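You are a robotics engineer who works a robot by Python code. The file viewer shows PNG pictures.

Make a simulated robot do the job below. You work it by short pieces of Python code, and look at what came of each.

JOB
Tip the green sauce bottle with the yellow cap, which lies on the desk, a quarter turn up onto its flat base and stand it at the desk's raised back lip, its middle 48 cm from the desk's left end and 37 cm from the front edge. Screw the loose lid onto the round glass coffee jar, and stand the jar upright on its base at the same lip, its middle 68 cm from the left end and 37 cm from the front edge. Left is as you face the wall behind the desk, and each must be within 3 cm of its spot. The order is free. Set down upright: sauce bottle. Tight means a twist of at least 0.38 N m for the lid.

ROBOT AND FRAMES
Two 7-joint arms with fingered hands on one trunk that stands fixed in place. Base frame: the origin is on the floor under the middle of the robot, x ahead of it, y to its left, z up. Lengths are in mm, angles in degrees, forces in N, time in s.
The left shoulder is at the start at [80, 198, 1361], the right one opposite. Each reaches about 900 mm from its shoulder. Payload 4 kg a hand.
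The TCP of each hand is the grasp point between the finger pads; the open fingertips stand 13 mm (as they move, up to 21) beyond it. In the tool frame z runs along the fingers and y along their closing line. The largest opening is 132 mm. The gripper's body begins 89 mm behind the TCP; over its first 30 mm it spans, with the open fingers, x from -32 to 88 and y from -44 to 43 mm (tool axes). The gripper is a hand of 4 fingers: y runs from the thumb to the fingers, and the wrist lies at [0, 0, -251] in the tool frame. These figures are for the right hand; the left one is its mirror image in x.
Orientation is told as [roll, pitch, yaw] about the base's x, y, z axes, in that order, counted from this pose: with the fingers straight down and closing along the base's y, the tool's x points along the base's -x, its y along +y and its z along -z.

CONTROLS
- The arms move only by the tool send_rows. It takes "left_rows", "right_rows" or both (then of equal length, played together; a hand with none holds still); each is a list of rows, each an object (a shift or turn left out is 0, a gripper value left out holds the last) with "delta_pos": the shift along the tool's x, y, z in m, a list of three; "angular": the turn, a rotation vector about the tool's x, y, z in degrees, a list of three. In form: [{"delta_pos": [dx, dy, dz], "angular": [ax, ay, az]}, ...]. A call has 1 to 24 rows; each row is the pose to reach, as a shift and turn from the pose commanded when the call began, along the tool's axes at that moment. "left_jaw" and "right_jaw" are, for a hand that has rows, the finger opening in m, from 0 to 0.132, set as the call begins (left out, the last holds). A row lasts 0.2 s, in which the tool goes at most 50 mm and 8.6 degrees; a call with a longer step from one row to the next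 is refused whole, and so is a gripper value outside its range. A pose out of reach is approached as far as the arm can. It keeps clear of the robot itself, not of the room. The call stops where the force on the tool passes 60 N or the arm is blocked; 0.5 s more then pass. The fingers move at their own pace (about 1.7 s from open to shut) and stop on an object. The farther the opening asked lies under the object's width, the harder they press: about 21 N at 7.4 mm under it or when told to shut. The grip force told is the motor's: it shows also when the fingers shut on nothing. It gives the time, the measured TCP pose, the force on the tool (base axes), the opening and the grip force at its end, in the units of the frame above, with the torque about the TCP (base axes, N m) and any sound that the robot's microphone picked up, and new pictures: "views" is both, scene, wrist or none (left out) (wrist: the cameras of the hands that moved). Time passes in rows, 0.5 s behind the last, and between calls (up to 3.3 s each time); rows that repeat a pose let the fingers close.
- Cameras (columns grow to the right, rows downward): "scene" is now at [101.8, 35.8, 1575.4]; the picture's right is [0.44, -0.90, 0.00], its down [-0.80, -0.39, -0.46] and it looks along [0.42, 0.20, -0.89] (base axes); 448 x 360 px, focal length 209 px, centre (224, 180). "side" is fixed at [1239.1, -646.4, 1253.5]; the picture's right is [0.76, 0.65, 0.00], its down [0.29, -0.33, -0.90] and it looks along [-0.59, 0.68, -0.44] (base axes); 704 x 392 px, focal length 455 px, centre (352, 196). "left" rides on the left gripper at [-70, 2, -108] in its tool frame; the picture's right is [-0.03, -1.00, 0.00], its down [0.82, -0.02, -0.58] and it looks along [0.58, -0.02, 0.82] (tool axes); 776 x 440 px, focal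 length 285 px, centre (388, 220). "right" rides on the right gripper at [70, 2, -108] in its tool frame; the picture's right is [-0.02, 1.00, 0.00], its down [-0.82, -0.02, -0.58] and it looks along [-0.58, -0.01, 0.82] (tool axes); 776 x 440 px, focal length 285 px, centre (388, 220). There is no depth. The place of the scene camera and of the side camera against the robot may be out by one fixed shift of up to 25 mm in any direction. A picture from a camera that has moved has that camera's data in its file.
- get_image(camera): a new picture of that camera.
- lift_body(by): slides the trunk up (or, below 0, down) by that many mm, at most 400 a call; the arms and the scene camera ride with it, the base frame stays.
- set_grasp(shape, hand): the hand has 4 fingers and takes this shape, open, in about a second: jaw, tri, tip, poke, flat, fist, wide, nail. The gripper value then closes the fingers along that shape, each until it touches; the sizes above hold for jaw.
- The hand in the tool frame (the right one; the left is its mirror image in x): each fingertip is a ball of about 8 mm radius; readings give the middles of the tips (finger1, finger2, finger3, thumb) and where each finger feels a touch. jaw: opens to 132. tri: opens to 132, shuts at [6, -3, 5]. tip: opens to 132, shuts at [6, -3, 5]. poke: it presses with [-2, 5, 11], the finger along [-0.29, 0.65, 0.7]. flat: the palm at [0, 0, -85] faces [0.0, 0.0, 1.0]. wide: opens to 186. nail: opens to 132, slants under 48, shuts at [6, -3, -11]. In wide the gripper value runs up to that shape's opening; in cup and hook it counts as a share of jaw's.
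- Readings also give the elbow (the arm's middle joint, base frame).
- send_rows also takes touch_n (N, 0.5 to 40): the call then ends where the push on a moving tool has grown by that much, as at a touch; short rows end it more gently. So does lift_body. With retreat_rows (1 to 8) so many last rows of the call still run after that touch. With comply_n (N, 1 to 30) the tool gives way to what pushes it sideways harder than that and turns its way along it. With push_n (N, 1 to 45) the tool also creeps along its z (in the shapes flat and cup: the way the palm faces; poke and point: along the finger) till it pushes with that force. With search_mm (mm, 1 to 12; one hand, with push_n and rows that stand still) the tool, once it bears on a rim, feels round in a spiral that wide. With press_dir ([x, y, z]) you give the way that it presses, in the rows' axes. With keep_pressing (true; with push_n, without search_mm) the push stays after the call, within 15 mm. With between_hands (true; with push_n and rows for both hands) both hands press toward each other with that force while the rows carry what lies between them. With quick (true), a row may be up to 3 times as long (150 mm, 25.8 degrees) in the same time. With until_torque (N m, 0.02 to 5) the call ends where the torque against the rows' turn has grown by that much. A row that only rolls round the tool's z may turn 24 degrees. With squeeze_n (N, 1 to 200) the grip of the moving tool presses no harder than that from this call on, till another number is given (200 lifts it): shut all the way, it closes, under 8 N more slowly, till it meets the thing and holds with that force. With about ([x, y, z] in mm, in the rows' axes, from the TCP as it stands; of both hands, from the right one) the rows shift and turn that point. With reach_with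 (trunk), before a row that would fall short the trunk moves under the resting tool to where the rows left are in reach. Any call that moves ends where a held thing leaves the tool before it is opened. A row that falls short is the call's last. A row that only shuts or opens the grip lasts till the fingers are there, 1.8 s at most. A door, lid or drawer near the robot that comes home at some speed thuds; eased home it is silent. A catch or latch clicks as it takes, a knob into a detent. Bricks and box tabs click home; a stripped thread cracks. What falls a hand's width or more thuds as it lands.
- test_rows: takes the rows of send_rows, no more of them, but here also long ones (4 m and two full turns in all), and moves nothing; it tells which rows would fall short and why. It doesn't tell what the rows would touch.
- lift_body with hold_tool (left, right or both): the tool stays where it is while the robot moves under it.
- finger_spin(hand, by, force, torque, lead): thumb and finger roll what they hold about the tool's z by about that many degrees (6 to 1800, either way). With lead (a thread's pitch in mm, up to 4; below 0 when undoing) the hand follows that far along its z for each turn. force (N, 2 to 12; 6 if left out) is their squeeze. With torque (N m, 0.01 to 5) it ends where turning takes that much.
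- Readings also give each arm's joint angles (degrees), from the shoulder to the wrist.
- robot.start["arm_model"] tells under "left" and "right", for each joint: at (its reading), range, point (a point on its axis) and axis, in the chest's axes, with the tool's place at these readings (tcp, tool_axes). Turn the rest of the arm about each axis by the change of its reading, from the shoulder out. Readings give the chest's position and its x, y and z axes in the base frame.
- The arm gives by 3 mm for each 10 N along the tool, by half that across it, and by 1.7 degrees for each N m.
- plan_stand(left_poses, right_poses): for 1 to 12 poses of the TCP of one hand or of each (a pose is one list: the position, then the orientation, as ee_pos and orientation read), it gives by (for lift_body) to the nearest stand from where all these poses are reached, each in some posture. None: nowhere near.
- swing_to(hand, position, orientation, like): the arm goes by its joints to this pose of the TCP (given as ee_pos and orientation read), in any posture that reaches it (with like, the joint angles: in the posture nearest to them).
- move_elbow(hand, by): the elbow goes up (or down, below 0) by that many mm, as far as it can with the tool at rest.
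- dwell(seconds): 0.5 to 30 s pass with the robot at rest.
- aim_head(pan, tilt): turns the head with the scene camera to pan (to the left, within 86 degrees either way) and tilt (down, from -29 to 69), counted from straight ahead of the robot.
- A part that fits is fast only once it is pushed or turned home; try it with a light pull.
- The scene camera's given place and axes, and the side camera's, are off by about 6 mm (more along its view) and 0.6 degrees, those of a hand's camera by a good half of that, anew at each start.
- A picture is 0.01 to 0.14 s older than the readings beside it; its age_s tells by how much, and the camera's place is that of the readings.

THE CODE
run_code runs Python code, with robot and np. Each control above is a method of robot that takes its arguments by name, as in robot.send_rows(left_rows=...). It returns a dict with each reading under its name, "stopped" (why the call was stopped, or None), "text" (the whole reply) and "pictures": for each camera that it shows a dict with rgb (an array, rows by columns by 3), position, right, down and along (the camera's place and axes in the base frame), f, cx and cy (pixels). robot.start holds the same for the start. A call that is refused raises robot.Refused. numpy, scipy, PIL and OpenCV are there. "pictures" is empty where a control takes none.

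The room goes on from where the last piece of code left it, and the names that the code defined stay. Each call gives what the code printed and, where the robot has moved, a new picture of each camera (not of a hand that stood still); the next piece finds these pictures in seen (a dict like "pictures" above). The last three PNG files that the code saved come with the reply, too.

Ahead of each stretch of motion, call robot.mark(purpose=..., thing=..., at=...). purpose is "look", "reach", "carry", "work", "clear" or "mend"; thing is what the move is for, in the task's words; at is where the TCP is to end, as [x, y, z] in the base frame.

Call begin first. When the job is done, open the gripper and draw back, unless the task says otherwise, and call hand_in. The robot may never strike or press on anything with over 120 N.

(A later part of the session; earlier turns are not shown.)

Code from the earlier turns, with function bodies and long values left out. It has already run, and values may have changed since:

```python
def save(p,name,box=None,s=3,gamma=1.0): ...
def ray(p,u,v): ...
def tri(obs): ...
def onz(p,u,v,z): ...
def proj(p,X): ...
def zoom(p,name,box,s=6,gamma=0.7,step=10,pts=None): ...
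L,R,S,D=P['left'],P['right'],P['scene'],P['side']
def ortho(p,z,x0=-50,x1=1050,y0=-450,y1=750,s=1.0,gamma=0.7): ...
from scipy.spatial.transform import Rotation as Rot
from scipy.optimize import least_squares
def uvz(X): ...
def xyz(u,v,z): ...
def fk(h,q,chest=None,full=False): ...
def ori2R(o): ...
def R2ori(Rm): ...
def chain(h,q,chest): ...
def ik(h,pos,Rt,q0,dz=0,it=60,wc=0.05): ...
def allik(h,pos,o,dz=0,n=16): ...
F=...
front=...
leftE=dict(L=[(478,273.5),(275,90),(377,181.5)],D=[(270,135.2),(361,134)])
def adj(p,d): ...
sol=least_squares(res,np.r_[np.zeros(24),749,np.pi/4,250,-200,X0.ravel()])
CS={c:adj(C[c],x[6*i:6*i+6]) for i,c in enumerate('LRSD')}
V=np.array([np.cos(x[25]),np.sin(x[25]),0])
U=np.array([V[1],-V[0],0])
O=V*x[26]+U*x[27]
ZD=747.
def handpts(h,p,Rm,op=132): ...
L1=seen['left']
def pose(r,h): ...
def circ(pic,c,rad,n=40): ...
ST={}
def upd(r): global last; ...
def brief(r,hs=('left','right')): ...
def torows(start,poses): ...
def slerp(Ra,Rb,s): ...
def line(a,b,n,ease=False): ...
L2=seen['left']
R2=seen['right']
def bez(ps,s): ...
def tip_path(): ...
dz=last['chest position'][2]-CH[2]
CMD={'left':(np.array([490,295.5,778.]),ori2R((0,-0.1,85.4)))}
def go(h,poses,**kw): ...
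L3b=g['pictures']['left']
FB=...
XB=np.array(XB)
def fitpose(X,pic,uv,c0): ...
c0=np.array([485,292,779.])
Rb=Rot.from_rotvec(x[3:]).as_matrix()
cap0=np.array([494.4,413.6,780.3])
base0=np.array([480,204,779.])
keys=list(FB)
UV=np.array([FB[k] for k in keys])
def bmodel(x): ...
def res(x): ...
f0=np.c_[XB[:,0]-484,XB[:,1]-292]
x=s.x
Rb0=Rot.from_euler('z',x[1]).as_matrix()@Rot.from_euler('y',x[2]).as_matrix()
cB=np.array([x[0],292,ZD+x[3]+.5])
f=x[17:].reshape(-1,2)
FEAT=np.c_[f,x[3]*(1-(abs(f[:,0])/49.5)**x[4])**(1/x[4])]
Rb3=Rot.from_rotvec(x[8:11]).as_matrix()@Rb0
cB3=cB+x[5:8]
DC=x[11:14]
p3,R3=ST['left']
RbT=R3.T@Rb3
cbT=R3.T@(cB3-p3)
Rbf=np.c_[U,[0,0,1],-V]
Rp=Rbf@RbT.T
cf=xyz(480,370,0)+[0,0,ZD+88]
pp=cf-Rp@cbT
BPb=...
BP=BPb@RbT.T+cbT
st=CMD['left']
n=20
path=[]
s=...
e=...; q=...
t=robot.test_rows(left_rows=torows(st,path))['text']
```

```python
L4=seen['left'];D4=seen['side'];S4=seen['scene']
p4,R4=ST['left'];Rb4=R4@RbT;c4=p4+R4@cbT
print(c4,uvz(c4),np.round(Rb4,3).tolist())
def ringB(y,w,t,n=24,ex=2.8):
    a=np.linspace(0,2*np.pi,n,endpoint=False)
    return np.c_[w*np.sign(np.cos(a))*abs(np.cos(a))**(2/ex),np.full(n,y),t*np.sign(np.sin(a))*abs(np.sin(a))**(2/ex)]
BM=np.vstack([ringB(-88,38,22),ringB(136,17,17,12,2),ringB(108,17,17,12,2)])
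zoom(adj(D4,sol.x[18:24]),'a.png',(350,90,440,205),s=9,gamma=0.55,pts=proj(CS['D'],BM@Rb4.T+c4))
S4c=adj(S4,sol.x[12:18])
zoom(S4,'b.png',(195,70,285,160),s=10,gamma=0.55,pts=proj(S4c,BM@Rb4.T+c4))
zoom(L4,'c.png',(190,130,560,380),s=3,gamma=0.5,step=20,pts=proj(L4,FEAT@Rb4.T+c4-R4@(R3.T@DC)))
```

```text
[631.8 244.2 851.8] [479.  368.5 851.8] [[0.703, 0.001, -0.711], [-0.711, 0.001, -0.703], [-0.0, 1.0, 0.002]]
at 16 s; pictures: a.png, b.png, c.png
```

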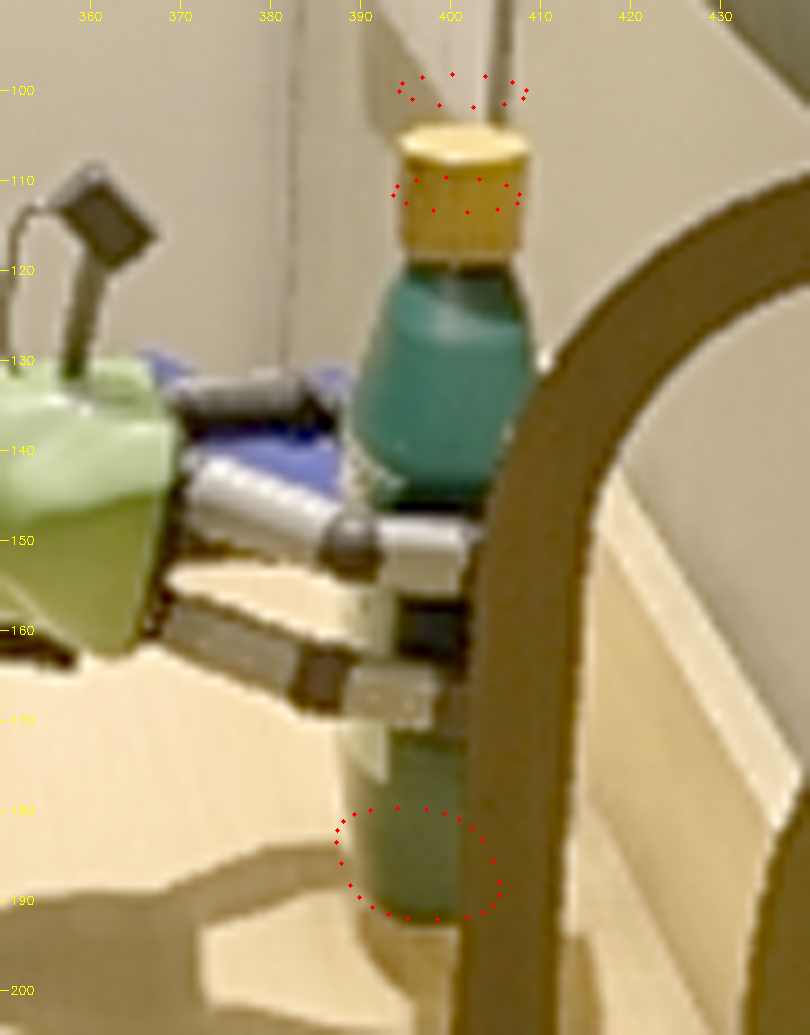

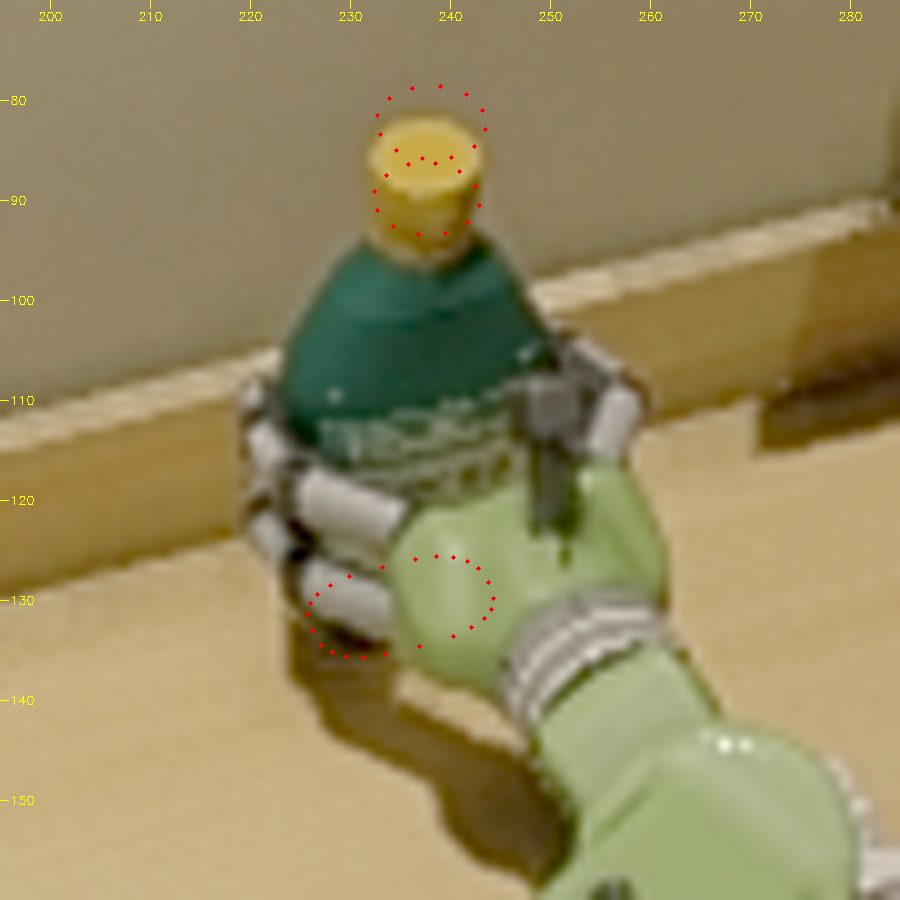

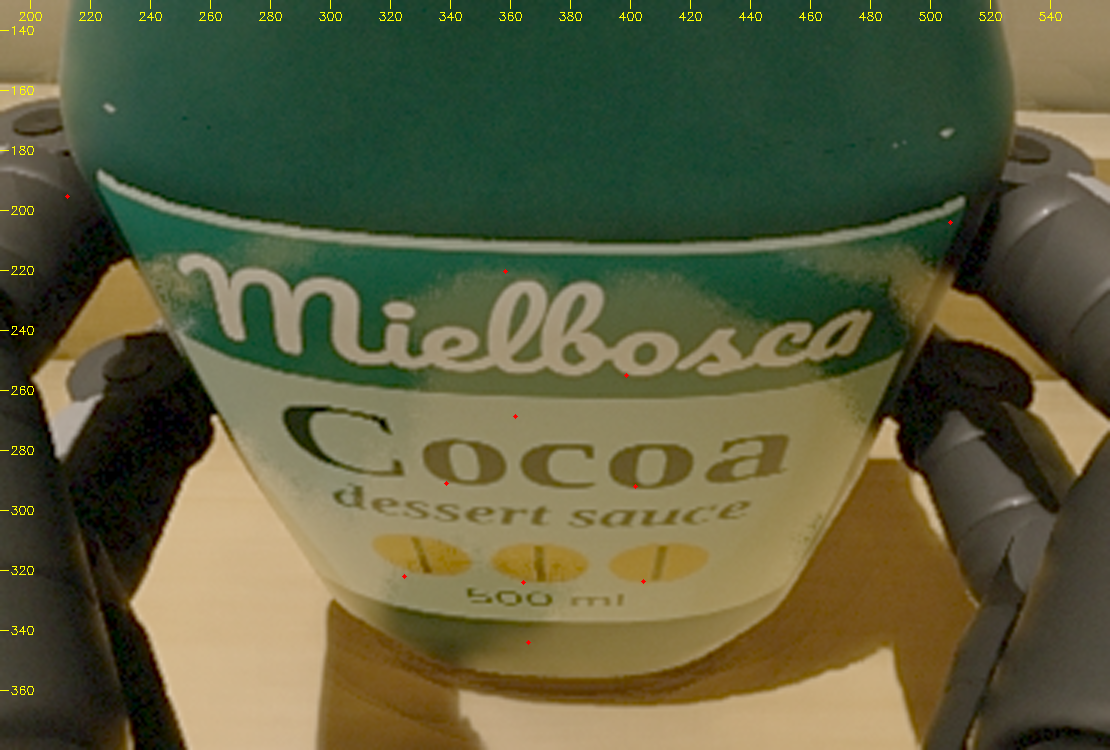

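```python
p0=CMD['left'][0].copy()
r=go('left',[(p0+[0.5,0.5,-d],Rp) for d in(4,8,11,13.5,15.5,17,18.5,20,21.5,23,24.5,26)],touch_n=5)
print(r['text'][:1200])
```

```text
t 17.9 stopped stopped in row 5 (left hand): the force on the tool changed by as much as was asked; the commanded pose now lies on the row's line, as far along as the tool got chest [2.9, -0.5, 1215.0]
left [643.4, 249.7, 846.5] [-0.8, -78.5, 46.0] F [0.1, 0.1, -3.4] T [0.04, -0.04, 0.04] open 87.5 grip 20.6 q [-17.6, -10.3, 48.8, 50.1, 81.3, 74.2, -24.7] elb [179.5, 167.6, 942.2]
   left_touch [[-18.1, 48.9, 2.5], [17.8, 49.4, 3.1], [18.2, -43.7, 5.4], [-18.1, -45.1, -6.2]]
   left joints allow a turn about the tool's z of [160.0, -200.0]
   stopped in row 5 (left hand) the force on the tool changed by as much as was asked; the commanded pose now lies on the row's line, as far along as the tool got
time_s: 17.9
left_ee_pos: [643.4, 249.7, 846.5]
left_orientation: [-0.8, -78.5, 46.0]
left_ft_force: [0.1, 0.1, -3.4]
left_wrist_torque: [0.04, -0.04, 0.04]
left_opening: 87.5
left_gripper_force: 20.6
left_shape: jaw
left_fingertips: [[-18.1, 53.1, 6.9], [18.4, 53.6, 5.1], [18.5, -48.0, 6.2], [-17.3, -47.8, 4.6]]
left_touch: [[-18.1, 48.9, 2.5], [17.8, 49.4, 3.1], [18.2, -43.7, 5.4], [-18.1, -45.1, -6.2]]
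left_joint angles: [-17.6, -10.3, 48.8, 50.1, 81.3, 74.2, -24.7]
left_elbow: [179.5, 167.6, 942.2]
right_ee_pos: [306.5, -87.3, 860.6]
right_orientation: [0.0, 0.1, 0.0]
right_ft_force: [-0.3, -0.3, 0.4]
right_wrist_torque: [-0.01, -0.04, -0.02]
right_opening: 132.1
right_gripper_force: 0.1
right_shape: jaw
right_fingertips: [[17.8, 74.0, 4.8], [-17.9, 74.0, 6.2], [-17.7, -74.7, 5.1], [18.2, -74.0, 4.6]]
right_joint angles: [-26.2, -60.3, 88.2, 90.4, 104.9, 164.9, 41.0]
right_elbow: [46.9, -210.6, 1000.8]
left joints allow a turn about the tool's z of: [160.0, -200.0]
trunk travel left (down, up): [-624.0, 216.0]
chest position: [2.9, -0.5, 1215.0]
chest axes: [[1.0, 0.0, -0.0017], [0.0, 1.0, -0.0001], [0.0017, 0.0001, 1.0]]
head pan, tilt: [26.1, 62.3]
stopped in row 5 (left hand
at 18 s; pictures: scene, left, side
```

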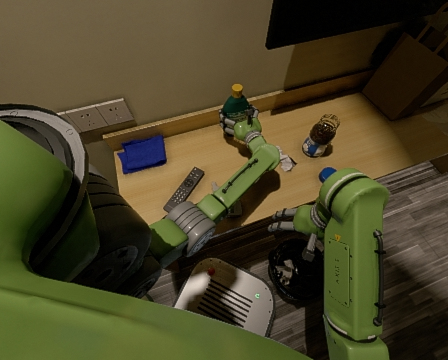

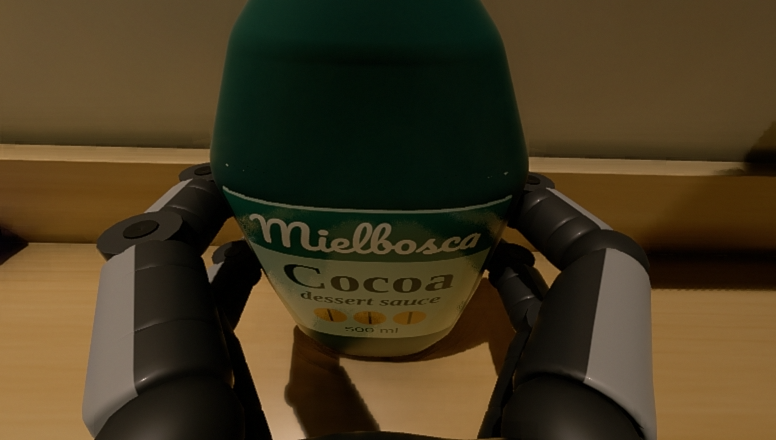

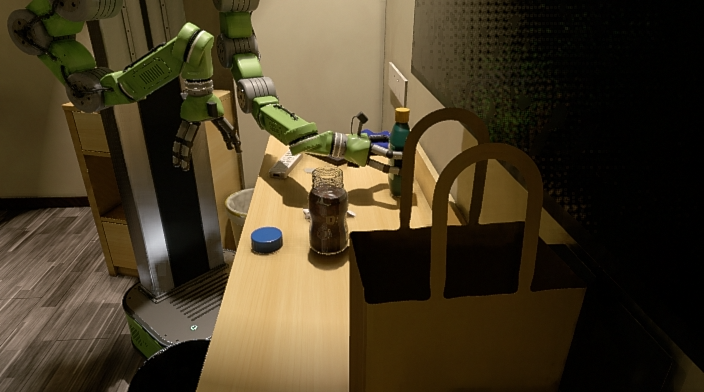

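```python
CMD['left']=(ST['left'][0].copy(),Rp)
p0=CMD['left'][0].copy()
r=go('left',[(p0+[0,0,-1.2],Rp),(p0+[0,0,-2.2],Rp),(p0+[0,0,-2.2],Rp)])
```

```text
t 18.6 stopped None chest [0.2, -0.8, 1214.8]
left [644.1, 248.4, 846.1] [0.1, -78.9, 45.2] F [0.3, 0.6, 2.4] T [0.21, 0.19, -0.01] open 87.5 grip 21.5 q [-17.7, -10.0, 48.4, 49.7, 80.9, 74.2, -24.4] elb [176.6, 167.2, 938.8]
   left_touch [[-18.5, 49.1, 2.2], [18.5, 49.4, 4.7], [17.8, -44.0, 4.6], [-18.4, -44.9, -6.1]]
   left joints allow a turn about the tool's z of [160.0, -200.0]
at 19 s; pictures: scene, side
```

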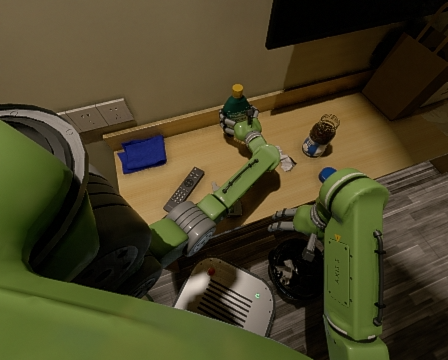

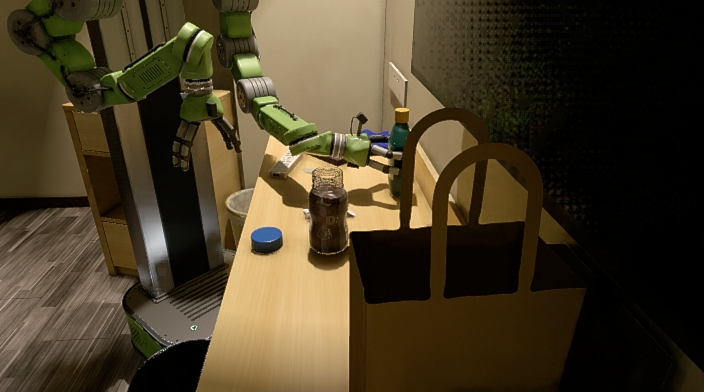

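```python
p0,Ra=CMD['left'];Rw=ori2R((0,-76,27));pw=np.array([578,165,872.])
ps=[(p0+[0,0,0.8],Ra)]*4+[(p0-V*d+[0,0,1+d*0.18],Ra) for d in(6,18,34,52,68)]
a=ps[-1];n=4
for i in range(1,n+1):
    s=np.sin(i/n*np.pi/2);ps.append((bez([a[0],a[0]-V*22+[0,0,5],pw],s),slerp(Ra,Rw,s)))
t=robot.test_rows(left_rows=torows(CMD['left'],ps))['text'];print(t)
if t.startswith('every'):
    robot.mark(purpose='clear',thing='green sauce bottle',at=pw.tolist())
    r=go('left',ps,left_jaw=0.132)
```

```text
every row is in reach
left fingertips at the last pose, as now bent (base frame): [[562.0, 216.0, 887.0], [553.0, 213.0, 853.0], [599.0, 122.0, 852.0], [606.0, 126.0, 888.0]]
t 23.4 stopped None chest [0.0, -0.5, 1214.7]
left [576.2, 164.0, 873.1] [1.2, -76.0, 25.7] F [-0.6, 0.0, 0.1] T [-0.01, 0.0, 0.02] open 131.4 grip 0.0 q [-27.2, -35.6, 60.5, 70.5, 92.4, 66.9, -34.7] elb [84.6, 191.3, 939.3]
   left joints allow a turn about the tool's z of [150.0, -220.0]
at 23 s; pictures: scene, left, side
```

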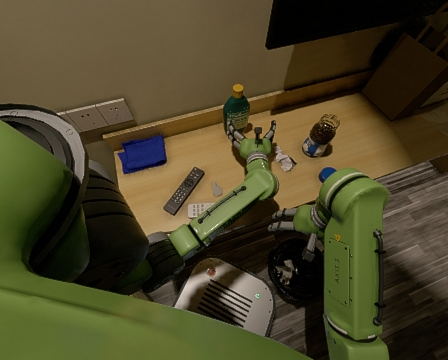

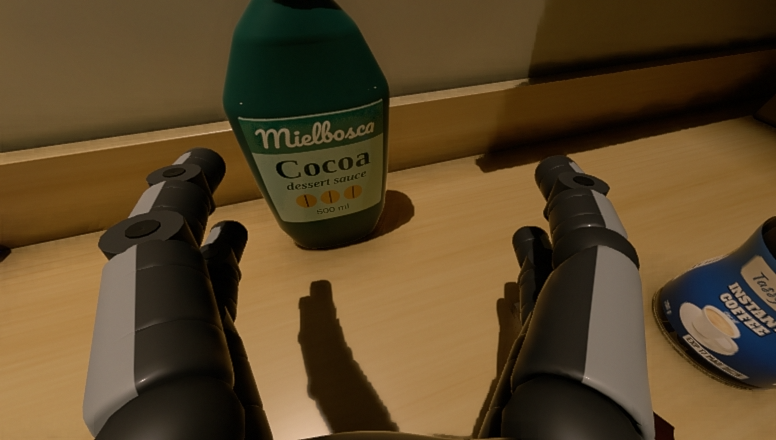

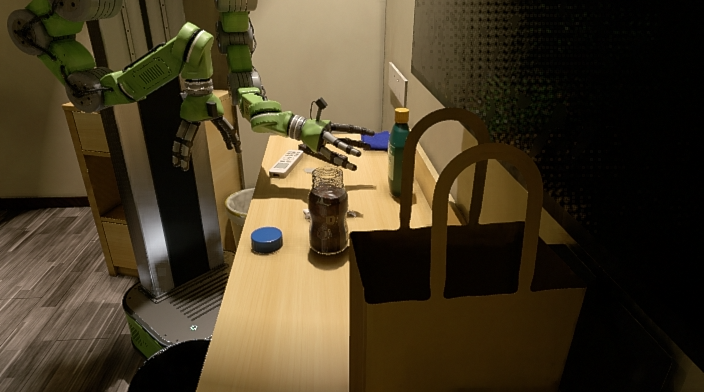

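```python
L5=seen['left'];D5=seen['side'];S5=seen['scene']
pR,RR=pose(robot.start,'right');tips=np.array(robot.start['right_fingertips'])
zoom(R,'a.png',(130,130,650,290),s=3,gamma=0.45,step=20,pts=np.vstack([circ(R,pR+RR@t,8) for t in tips]))
# average several side pictures for the glass neck
acc=np.mean([robot.get_image(camera='side')['pictures']['side']['rgb'].astype(float) for i in range(4)],0)
Dm=dict(CS['D']);Dm['rgb']=acc
zoom(Dm,'b.png',(240,155,365,265),s=10,gamma=0.6)
zoom(S5,'c.png',(285,105,355,190),s=12,gamma=0.6)
```

```text
at 23 s; pictures: a.png, b.png, c.png
```

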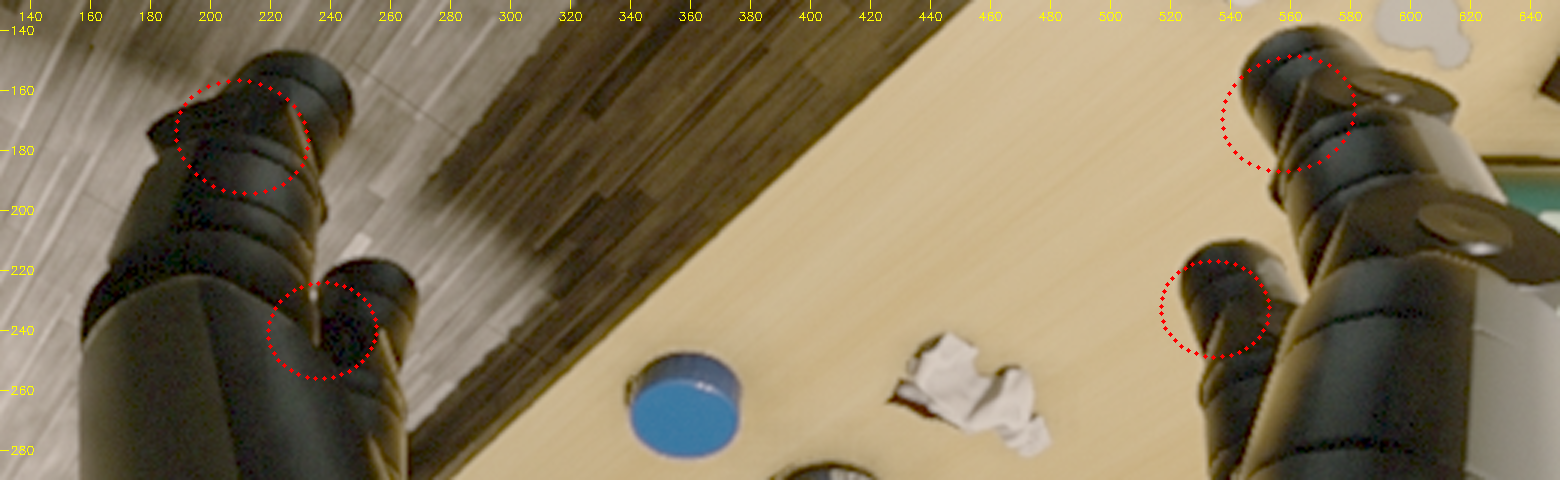

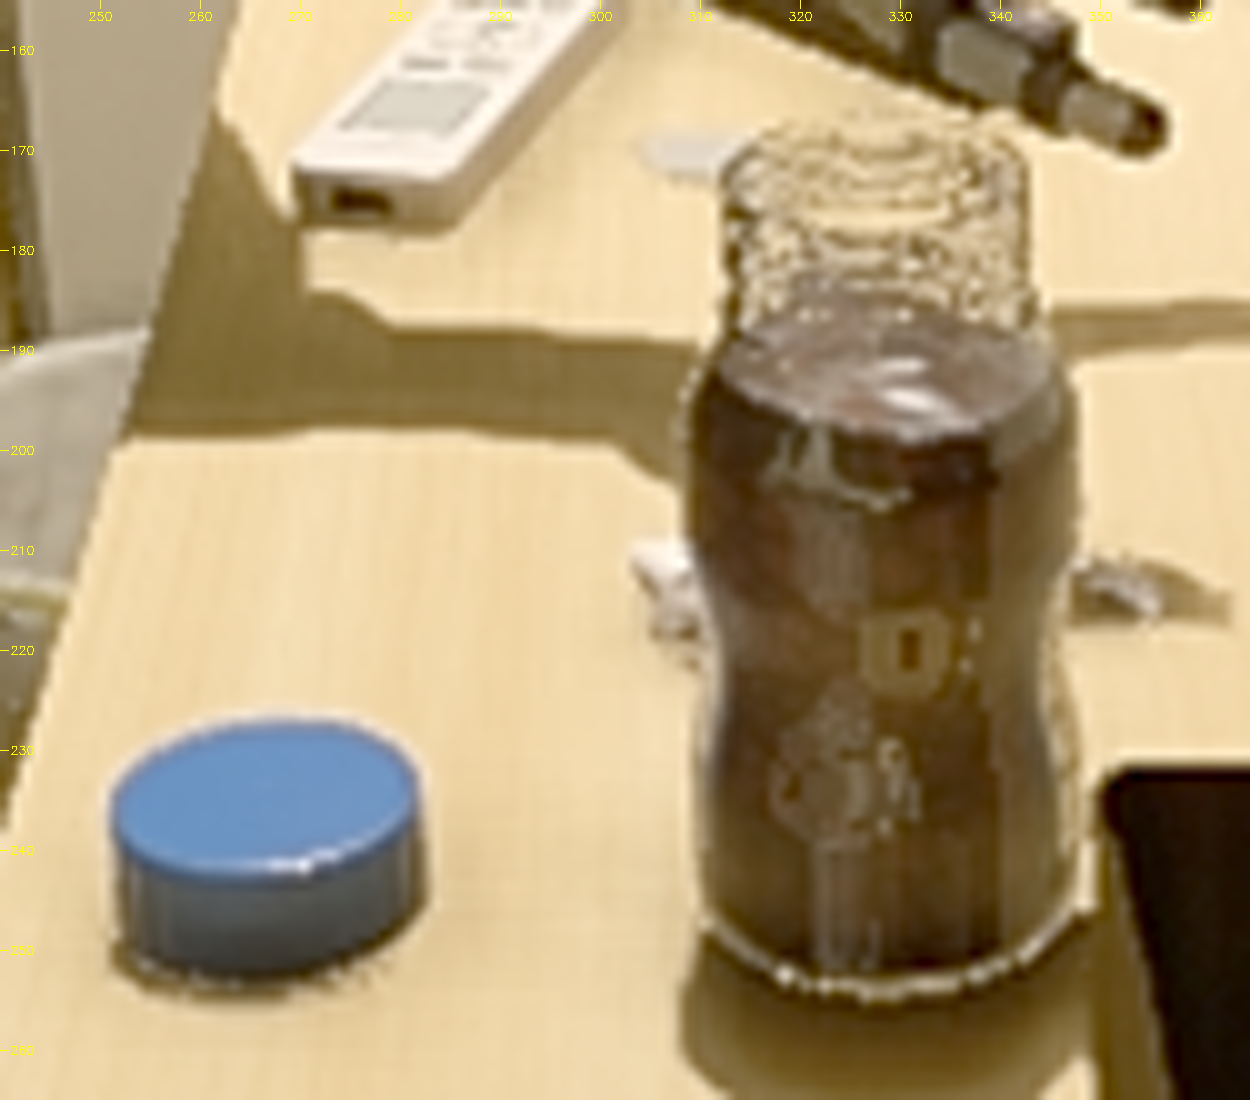

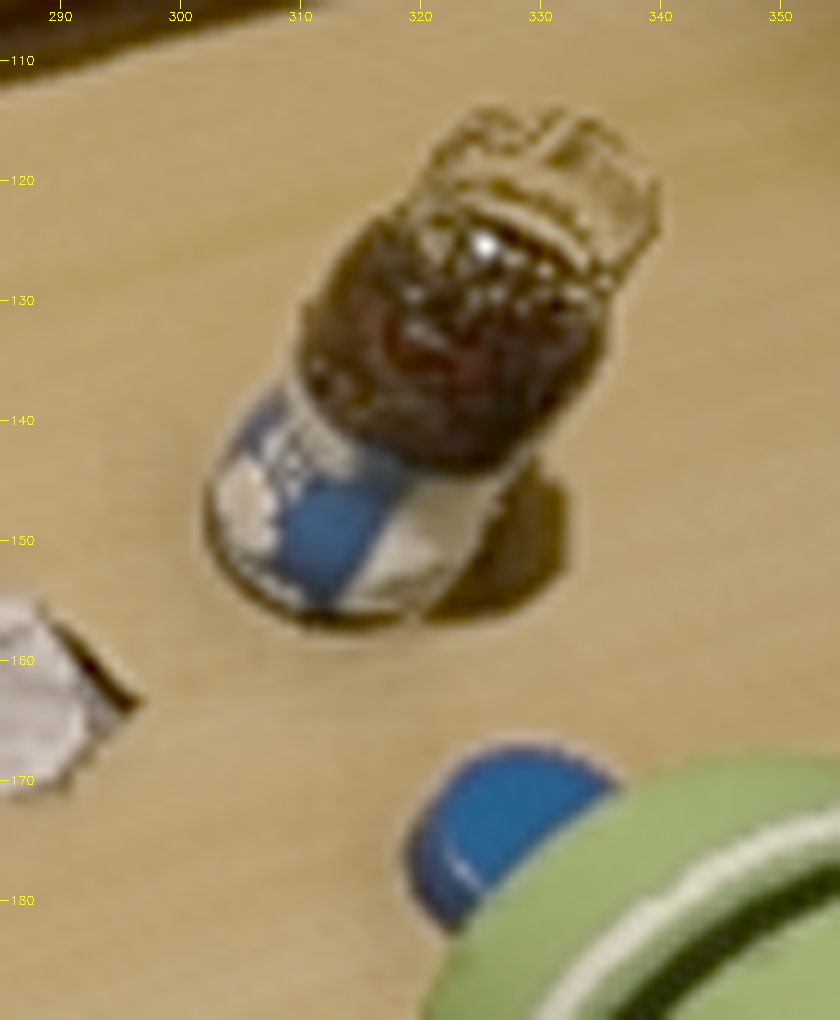

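```python
CMD['right']=(np.array([306.9,-87.5,862.0]),ori2R((0,0,0)))
def yawR(y): return ori2R((0,0,y))
st=CMD['right'];n=22;path=[];pe=np.array([583,-145,828.])
for i in range(1,n+1):
    s=i/n;e=0.7*s+0.3*(1-np.cos(np.pi*s))/2
    path.append((bez([st[0],[390,-170,875],[560,-170,885],pe],e),yawR(155*e)))
q=np.array(last['right_joint angles'])
_,_,lp,_=chain('left',last['left_joint angles'],np.array(last['chest position']))
JAR=np.array([681,-61.])
for p,Rm in path[1::2]:
    q,e,a,pts=ik('right',p,Rm,q,dz,it=25,wc=0.02);hp=handpts('right',p,Rm,100)
    print(p.round(),q.round(),round(e,1),'to left wrist',np.linalg.norm(hp-lp[5],axis=1).min().round(),'to jar axis',np.linalg.norm(hp[:,:2]-JAR,axis=1).min().round())
t=robot.test_rows(right_rows=torows(st,path))['text'];print(t)
if t.startswith('every'):
    robot.mark(purpose='reach',thing='loose lid',at=[583,-145,766])
    r=go('right',path,right_jaw=0.085);print(r['right_fingertips'])
```

```text
[ 325. -104.  865.] [-21. -62.  95.  83. 112. 157.  32.] 0.0 to left wrist 107.0 to jar axis 323.0
[ 350. -119.  867.] [-16. -57.  95.  78. 111. 159.  13.] 3.1 to left wrist 119.0 to jar axis 294.0
[ 379. -134.  870.] [-12. -50.  95.  71. 110. 160.  -6.] 4.0 to left wrist 134.0 to jar axis 261.0
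[ 413. -146.  872.] [ -9. -41.  95.  62. 111. 158. -23.] 2.6 to left wrist 151.0 to jar axis 224.0
[ 449. -154.  872.] [ -7. -31.  95.  51. 116. 152. -36.] 0.7 to left wrist 172.0 to jar axis 184.0
[ 485. -158.  870.] [ -5. -21.  93.  40. 121. 146. -49.] 0.0 to left wrist 194.0 to jar axis 149.0
[ 517. -160.  866.] [ -5. -11.  89.  32. 125. 141. -62.] 0.0 to left wrist 218.0 to jar axis 120.0
[ 544. -158.  859.] [ -5.  -3.  83.  26. 129. 136. -74.] 0.0 to left wrist 240.0 to jar axis 101.0
[ 563. -154.  849.] [ -5.   3.  78.  23. 131. 132. -85.] 0.0 to left wrist 259.0 to jar axis 86.0
[ 576. -150.  839.] [ -5.   7.  74.  22. 134. 129. -95.] 0.0 to left wrist 262.0 to jar axis 68.0
[ 583. -145.  828.] [  -6.   10.   70.   22.  135.  126. -104.] 0.0 to left wrist 257.0 to jar axis 58.0
every row is in reach
right fingertips at the last pose, as now bent (base frame): [[566.0, -219.0, 822.0], [534.0, -204.0, 822.0], [596.0, -70.0, 822.0], [629.0, -85.0, 822.0]]
t 28.3 stopped None chest [2.4, 0.5, 1212.0]
right [581.8, -144.8, 825.8] [0.0, 0.0, 154.9] F [0.0, -0.1, 0.1] T [-0.02, -0.02, -0.04] open 83.3 grip 0.1 q [-6.0, 8.6, 70.5, 23.1, 134.4, 127.9, -104.6] elb [272.0, -175.2, 1049.5]
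   right joints allow a turn about the tool's z of [300.0, -70.0]
[[18.4, 50.3, 6.2], [-18.2, 50.2, 5.3], [-17.1, -49.1, 6.0], [19.1, -50.1, 6.4]]
at 28 s; pictures: scene, right, side
```

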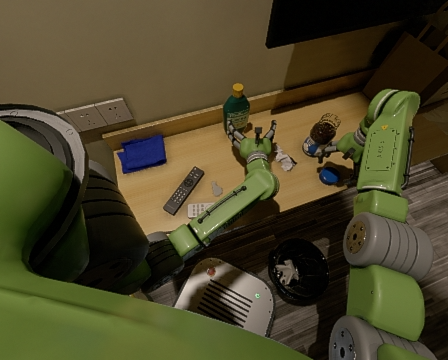

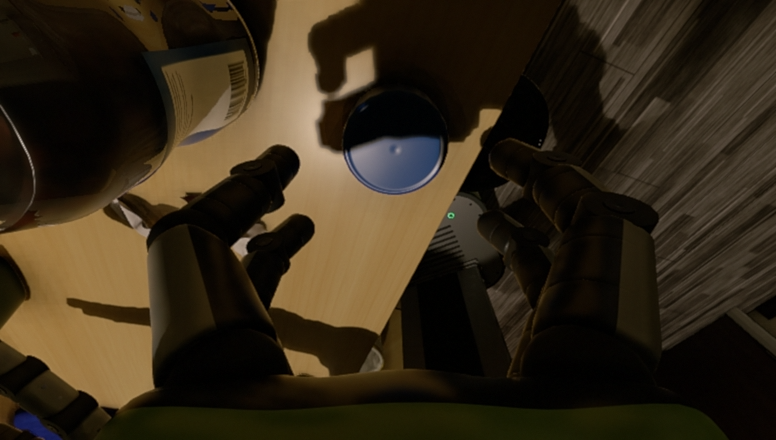

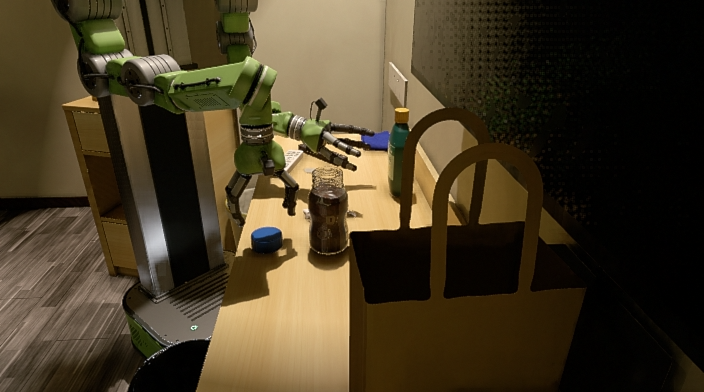

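```python
R6=seen['right'];D6=seen['side'];S6=seen['scene'];r6=last
p6,RR6=ST['right'];tips6=p6+np.array(r6['right_fingertips'])@RR6.T
pl,Rl=ST['left'];tipsl=pl+np.array(r6['left_fingertips'])@Rl.T
zoom(D6,'a.png',(215,110,385,260),s=8,gamma=0.6,pts=np.vstack([circ(CS['D'],t,8,14) for t in list(tips6)+list(tipsl)]))
zoom(R6,'b.png',(250,70,530,260),s=5,gamma=0.45,step=20)
zoom(R2,'c.png',(310,305,450,380),s=8,gamma=0.5)
```

```text
at 28 s; pictures: a.png, b.png, c.png
```

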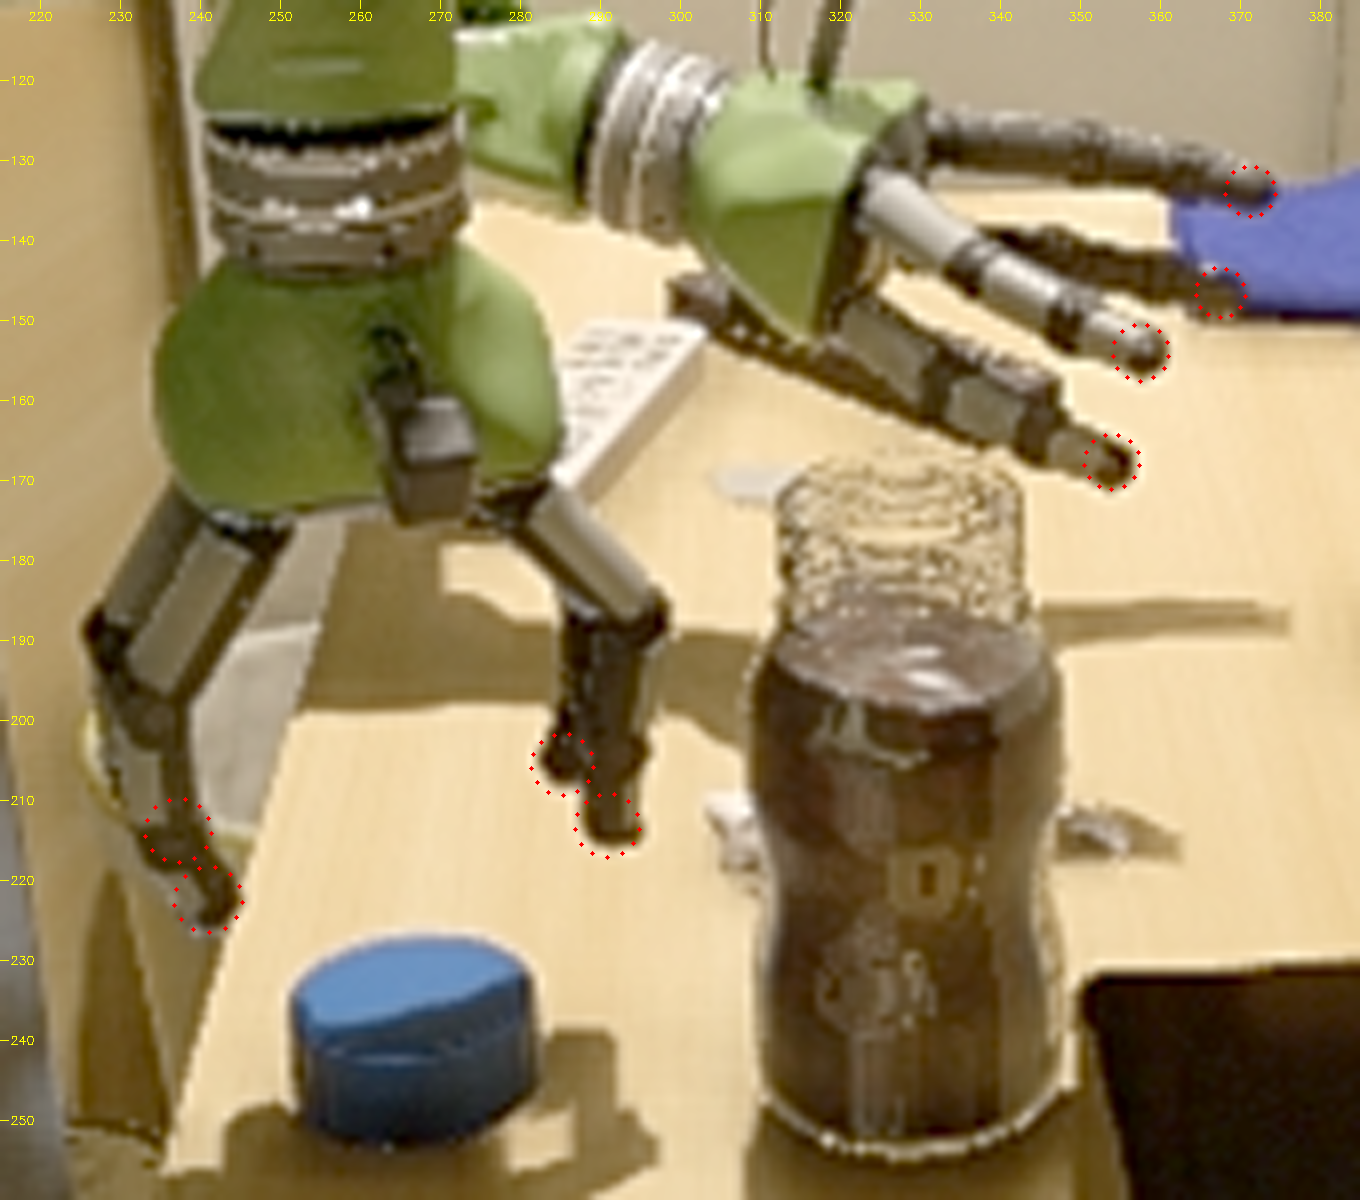

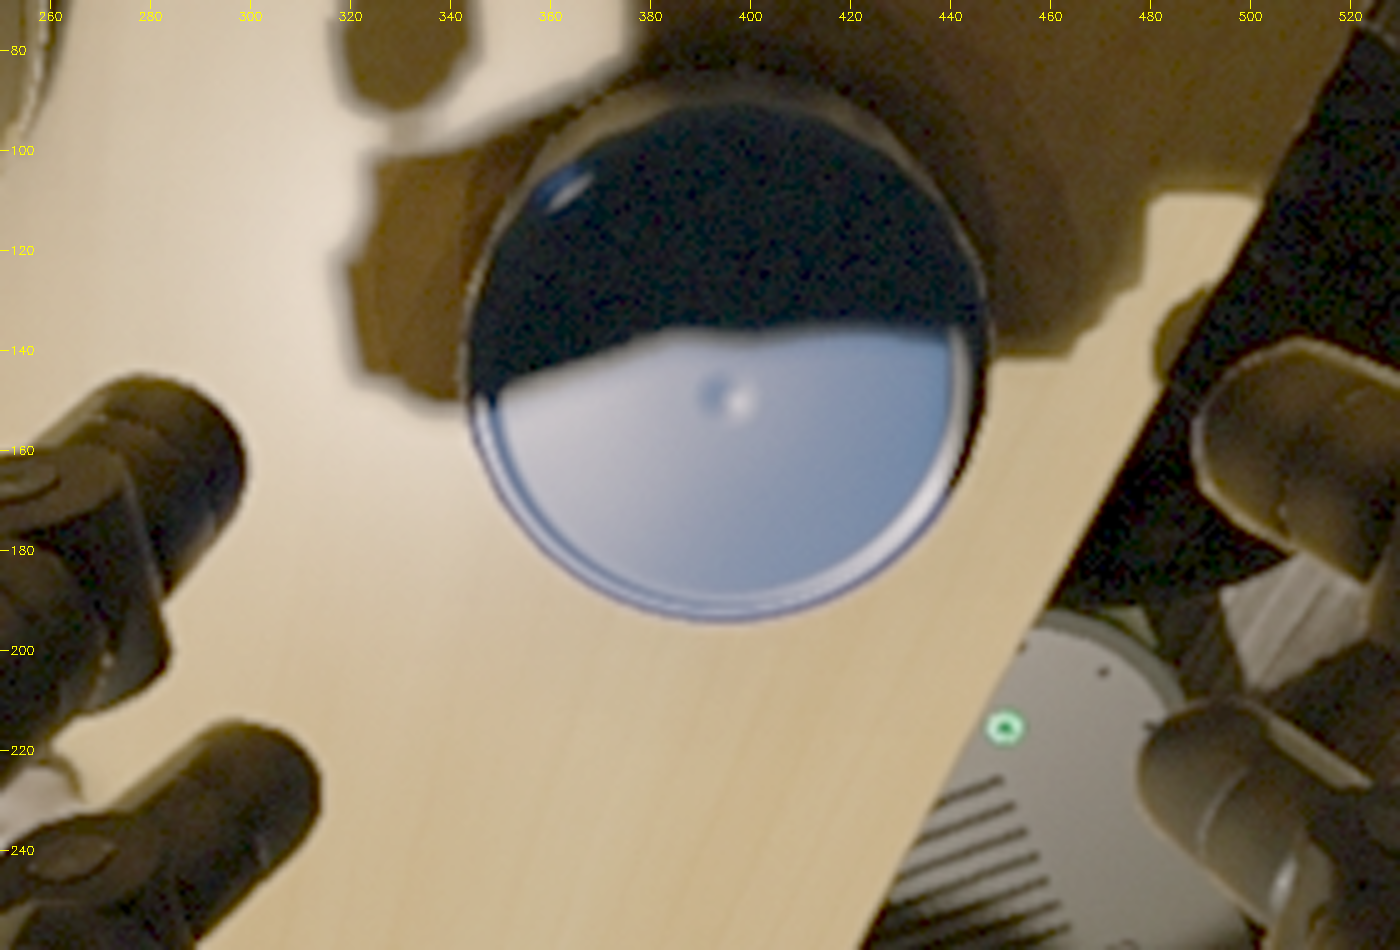

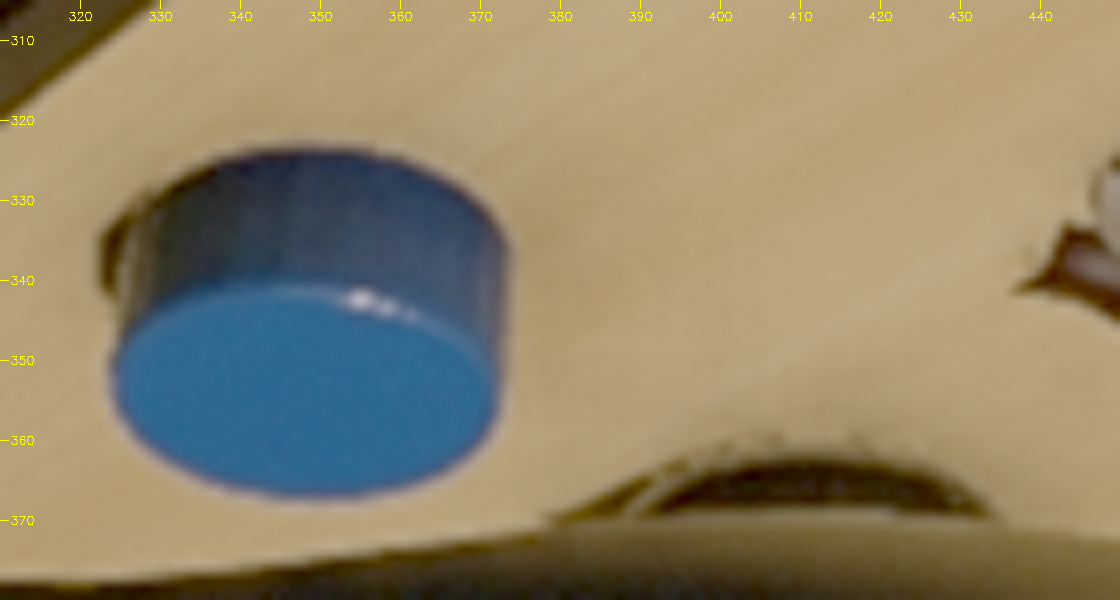

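```python
def adjc(p,d,shift=None):
    # correction in the camera's own axes
    M=np.c_[p['right'],p['down'],p['along']];q=dict(p)
    M2=M@Rot.from_rotvec(np.radians(d[3:6])).as_matrix()
    q['position']=p['position']+M@d[:3]+(0 if shift is None else shift)
    q['right'],q['down'],q['along']=M2.T
    return q
PICS=dict(L=('l',L),L1=('l',L1),L2=('l',L2),R=('r',R),R2=('r',R2),R6=('r',R6),S=('s',S),S5=('s',S5),D=('d',D))
F2={k:dict(v) for k,v in F.items()}
F2['power'].update(L1=(310.5,107.5),L2=(263,163.5))
F2['lid'].update(L1=(450.5,332.2),R2=(348.2,354.3),R6=(395.2,149.6));F2['lid']['S']=(313.7,192)
F2['mouth']=dict(S=(312.5,148),D=(327.7,172.5),S5=(330.3,121.5))
tipobs={'l':(L,pose(robot.start,'left'),[((-18,74),148.5,225),((18,74),220.5,246.5),((-18,-74),155,535),((18,-74),225.7,512)]),
        'r':(R,pose(robot.start,'right'),[((18,-74),146.7,247.5),((-18,-74),215.5,269),((18,74),138.5,543.5),((-18,74),210,523.5)])}
sideobs=[(tips6[0],(241.2,222)),(tips6[3],(291.2,211.7)),(tips6[2],(285.7,204.3)),(tipsl[3],(357.7,153.6)),(tipsl[2],(353.5,167.7)),(tipsl[0],(371,133.7))]
print([proj(CS['D'],t) for t,_ in sideobs])
names=list(F2);pk=list(PICS)
X0=np.array([tri([(PICS[c][1],*uv) for c,uv in F2[k].items()])[0] for k in names])
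def unpack(x):
    cal=dict(zip('lrsd',x[:24].reshape(4,6)));sh=dict(zip(pk,x[24:24+3*len(pk)].reshape(-1,3)));k=24+3*len(pk)
    return cal,sh,x[k:k+7],x[k+7:].reshape(-1,3)
def res(x):
    cal,sh,(z,ang,d0,l0,rho,dzt,dyt),X=unpack(x);r=[]
    cs={n:adjc(p,cal[c],sh[n]) for n,(c,p) in PICS.items()}
    for c in 'lrsd': r+=list(cal[c][:3]/(3.5 if c in 'lr' else 8))+list(cal[c][3:]/(.35 if c in 'lr' else .6))
    for n in pk: r+=list(sh[n]/(0.01 if n=='D' else 0.8))
    for k,Xk in zip(names,X):
        for c,uv in F2[k].items(): r+=list((proj(cs[c],Xk)-uv)/(1.2 if k in('cap','mouth','tv') else 0.5))
    v=np.array([np.cos(ang),np.sin(ang),0]);u=np.array([v[1],-v[0],0])
    for c,pts in list(front.items())+[('R6',[(520,59),(460,190),(423,260)])]:
        for uv in pts: r.append((onz(cs[c],*uv,z)@v-d0)/1.5)
    for c,pts in leftE.items():
        for uv in pts: r.append((onz(cs[c],*uv,z)@u-l0)/2.5)
    r.append((X[names.index('corner')][2]-z)/1)
    for c,(pic,(p,Rm),obs) in tipobs.items():
        pc=adjc(pic,cal[c])
        for (a,b),top,inner in obs:
            cc=circ(pc,p+Rm@np.array([a,b+np.sign(b)*dyt,5+dzt]),rho,60)
            r+=[(cc[:,1].min()-top)/1.2,((cc[:,0].max() if inner<388 else cc[:,0].min())-inner)/1.2]
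    r+=[(rho-7.5)/1,dzt/1.5,dyt/1]
    for t,uv in sideobs: r+=list((proj(cs['D'],t)-uv)/0.7)
    return np.array(r)
s2=least_squares(res,np.r_[np.zeros(24+3*len(pk)),748,np.pi/4,250,-204,7.5,0,0,X0.ravel()])
CAL,sh,par,X=unpack(s2.x);print(s2.cost);np.set_printoptions(precision=2)
for c in CAL: print(c,CAL[c])
print(par,np.degrees(par[1]))
for k,Xk in zip(names,X): print(k,Xk)
LID=X[names.index('lid')]
R6c=adjc(R6,CAL['r'],sh['R6']);Dc=adjc(D6,CAL['d'])
for uv in[(343.5,146),(447.5,145),(395,194.5)]: print('lid r',np.linalg.norm(onz(R6c,*uv,LID[2]-1)[:2]-LID[:2]))
print('direct',onz(adjc(R6,CAL['r']),395.2,149.6,LID[2]),ST['right'][0])
R2c=adjc(R2,CAL['r'],sh['R2'])
for z in(746,748,750): print(z,np.linalg.norm(onz(R2c,349.5,323.4,z)[:2]-LID[:2]),np.linalg.norm(onz(Dc,265.5,252.7,z)[:2]-LID[:2]))
```

```text
[array([241.1, 222.5]), array([290.9, 213.2]), array([285.3, 205.6]), array([357.6, 154.1]), array([354. , 167.8]), array([371.3, 134. ])]
29.047865306125388
l [ 2.97 -4.83  4.64 -0.37  0.1   0.19]
r [-4.58  4.31 -1.04  0.32  0.08 -0.13]
s [-1.45  2.04  4.04 -0.24  0.19  0.36]
d [ 6.66 -2.12 -5.51 -0.03  0.05 -0.56]
[ 746.73    0.79  249.41 -197.83    8.55    0.56   -0.21] 45.13158244215509
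power [400.63 295.3  769.47]
orange [265.4  194.04 768.72]
disp [317.83 127.81 768.03]
d1 [340.35 119.55 767.99]
d2 [312.62 103.38 769.17]
d3 [295.17 136.98 768.07]
d4 [323.1  152.45 767.47]
ok [342.73 289.05 769.08]
corner [ 36.5  317.15 746.78]
lid [ 585.92 -147.3   771.85]
cap [495.87 411.46 779.94]
mouth [683.   -64.07 911.86]
tv [ 696.15  185.73 1071.98]
lid r 31.37086681865793
lid r 31.577051987784678
lid r 31.89763460765153
direct [ 585.52 -146.51  771.85] [ 581.8 -144.8  825.8]
746 26.789889609592738 29.330356375917923
748 29.636323624316592 32.40006641622339
750 32.48720888286223 35.47860593088259
at 28 s; pictures: none, as the robot has not moved
```

```python
np.set_printoptions(precision=1)
Rl_=yawR(155);pl_=np.array([586.6,-147.2,768.3])
ps=[(np.array(p,float),Rl_) for p in([585,-146.3,816],[586.3,-147,799],[586.6,-147.2,784],[586.6,-147.2,773],pl_)]
robot.mark(purpose='reach',thing='loose lid',at=[585.7,-147,766.5])
r=go('right',ps)
if r['stopped'] is None and abs(np.array(r['right_ft_force'])).max()<4:
    r=go('right',[(pl_,Rl_)],right_jaw=0.0);print(r['right_fingertips'])
```

```text
t 30.4 stopped None chest [2.5, 0.5, 1212.0]
right [584.6, -147.2, 768.0] [0.0, -0.1, 155.0] F [0.5, 0.1, 0.3] T [-0.04, 0.0, 0.0] open 83.3 grip 0.1 q [-5.8, 9.9, 60.3, 25.8, 140.1, 118.2, -99.1] elb [277.8, -179.6, 1024.2]
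   right joints allow a turn about the tool's z of [280.0, -80.0]
t 32.3 stopped None chest [2.5, 0.5, 1212.0]
right [584.5, -147.2, 767.9] [0.0, -0.1, 155.0] F [0.0, 0.6, -0.2] T [0.0, 0.04, -0.03] open 50.2 grip 21.6 q [-5.8, 10.0, 60.3, 25.8, 140.1, 118.3, -99.1] elb [274.9, -175.6, 1022.4]
   left_mean force [-0.17, -0.01, 0.08]
   right_mean force [0.01, -0.12, 0.01]
   right_touch [[15.5, 28.2, 4.7], [-16.4, 27.1, 5.4], [-16.0, -27.4, 5.2], [17.1, -28.6, 5.1]]
   right joints allow a turn about the tool's z of [280.0, -80.0]
[[17.6, 32.0, 4.6], [-18.5, 31.5, 5.5], [-18.3, -31.8, 5.2], [19.3, -34.3, 6.1]]
at 32 s; pictures: scene, right, side
```

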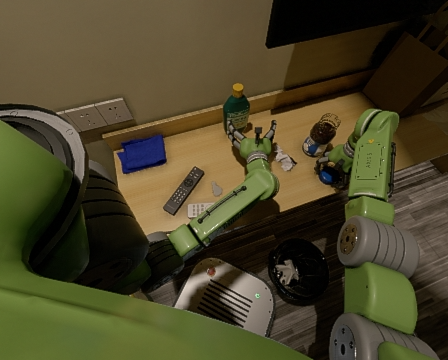

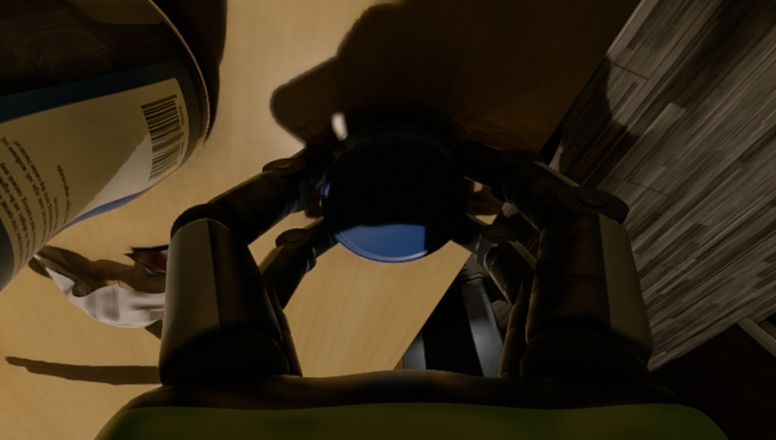

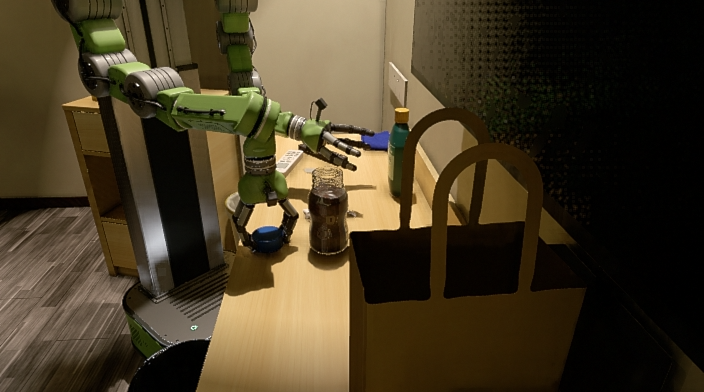

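```python
R7=seen['right'];D7=seen['side'];S7=seen['scene']
PROF=[(2,35),(8,37.5),(30,38),(68,33.5),(115,37.5),(140,29.5),(162,29)]
def jarpts(c,z0=748.5,prof=PROF,n=48):
    a=np.linspace(0,2*np.pi,n,endpoint=False)
    return np.vstack([np.c_[c[0]+r_*np.cos(a),c[1]+r_*np.sin(a),np.full(n,z0+h)] for h,r_ in prof])
JP=jarpts([683,-64])
zoom(D7,'a.png',(290,155,365,265),s=9,gamma=0.6,pts=proj(Dc,JP))
zoom(R6,'b.png',(0,0,320,270),s=4,gamma=0.45,step=20,pts=proj(R6c,JP))
zoom(L5,'c.png',(630,200,776,400),s=5,gamma=0.45,step=20,pts=proj(adjc(L5,CAL['l']),JP))
```

```text
at 32 s; pictures: a.png, b.png, c.png
```

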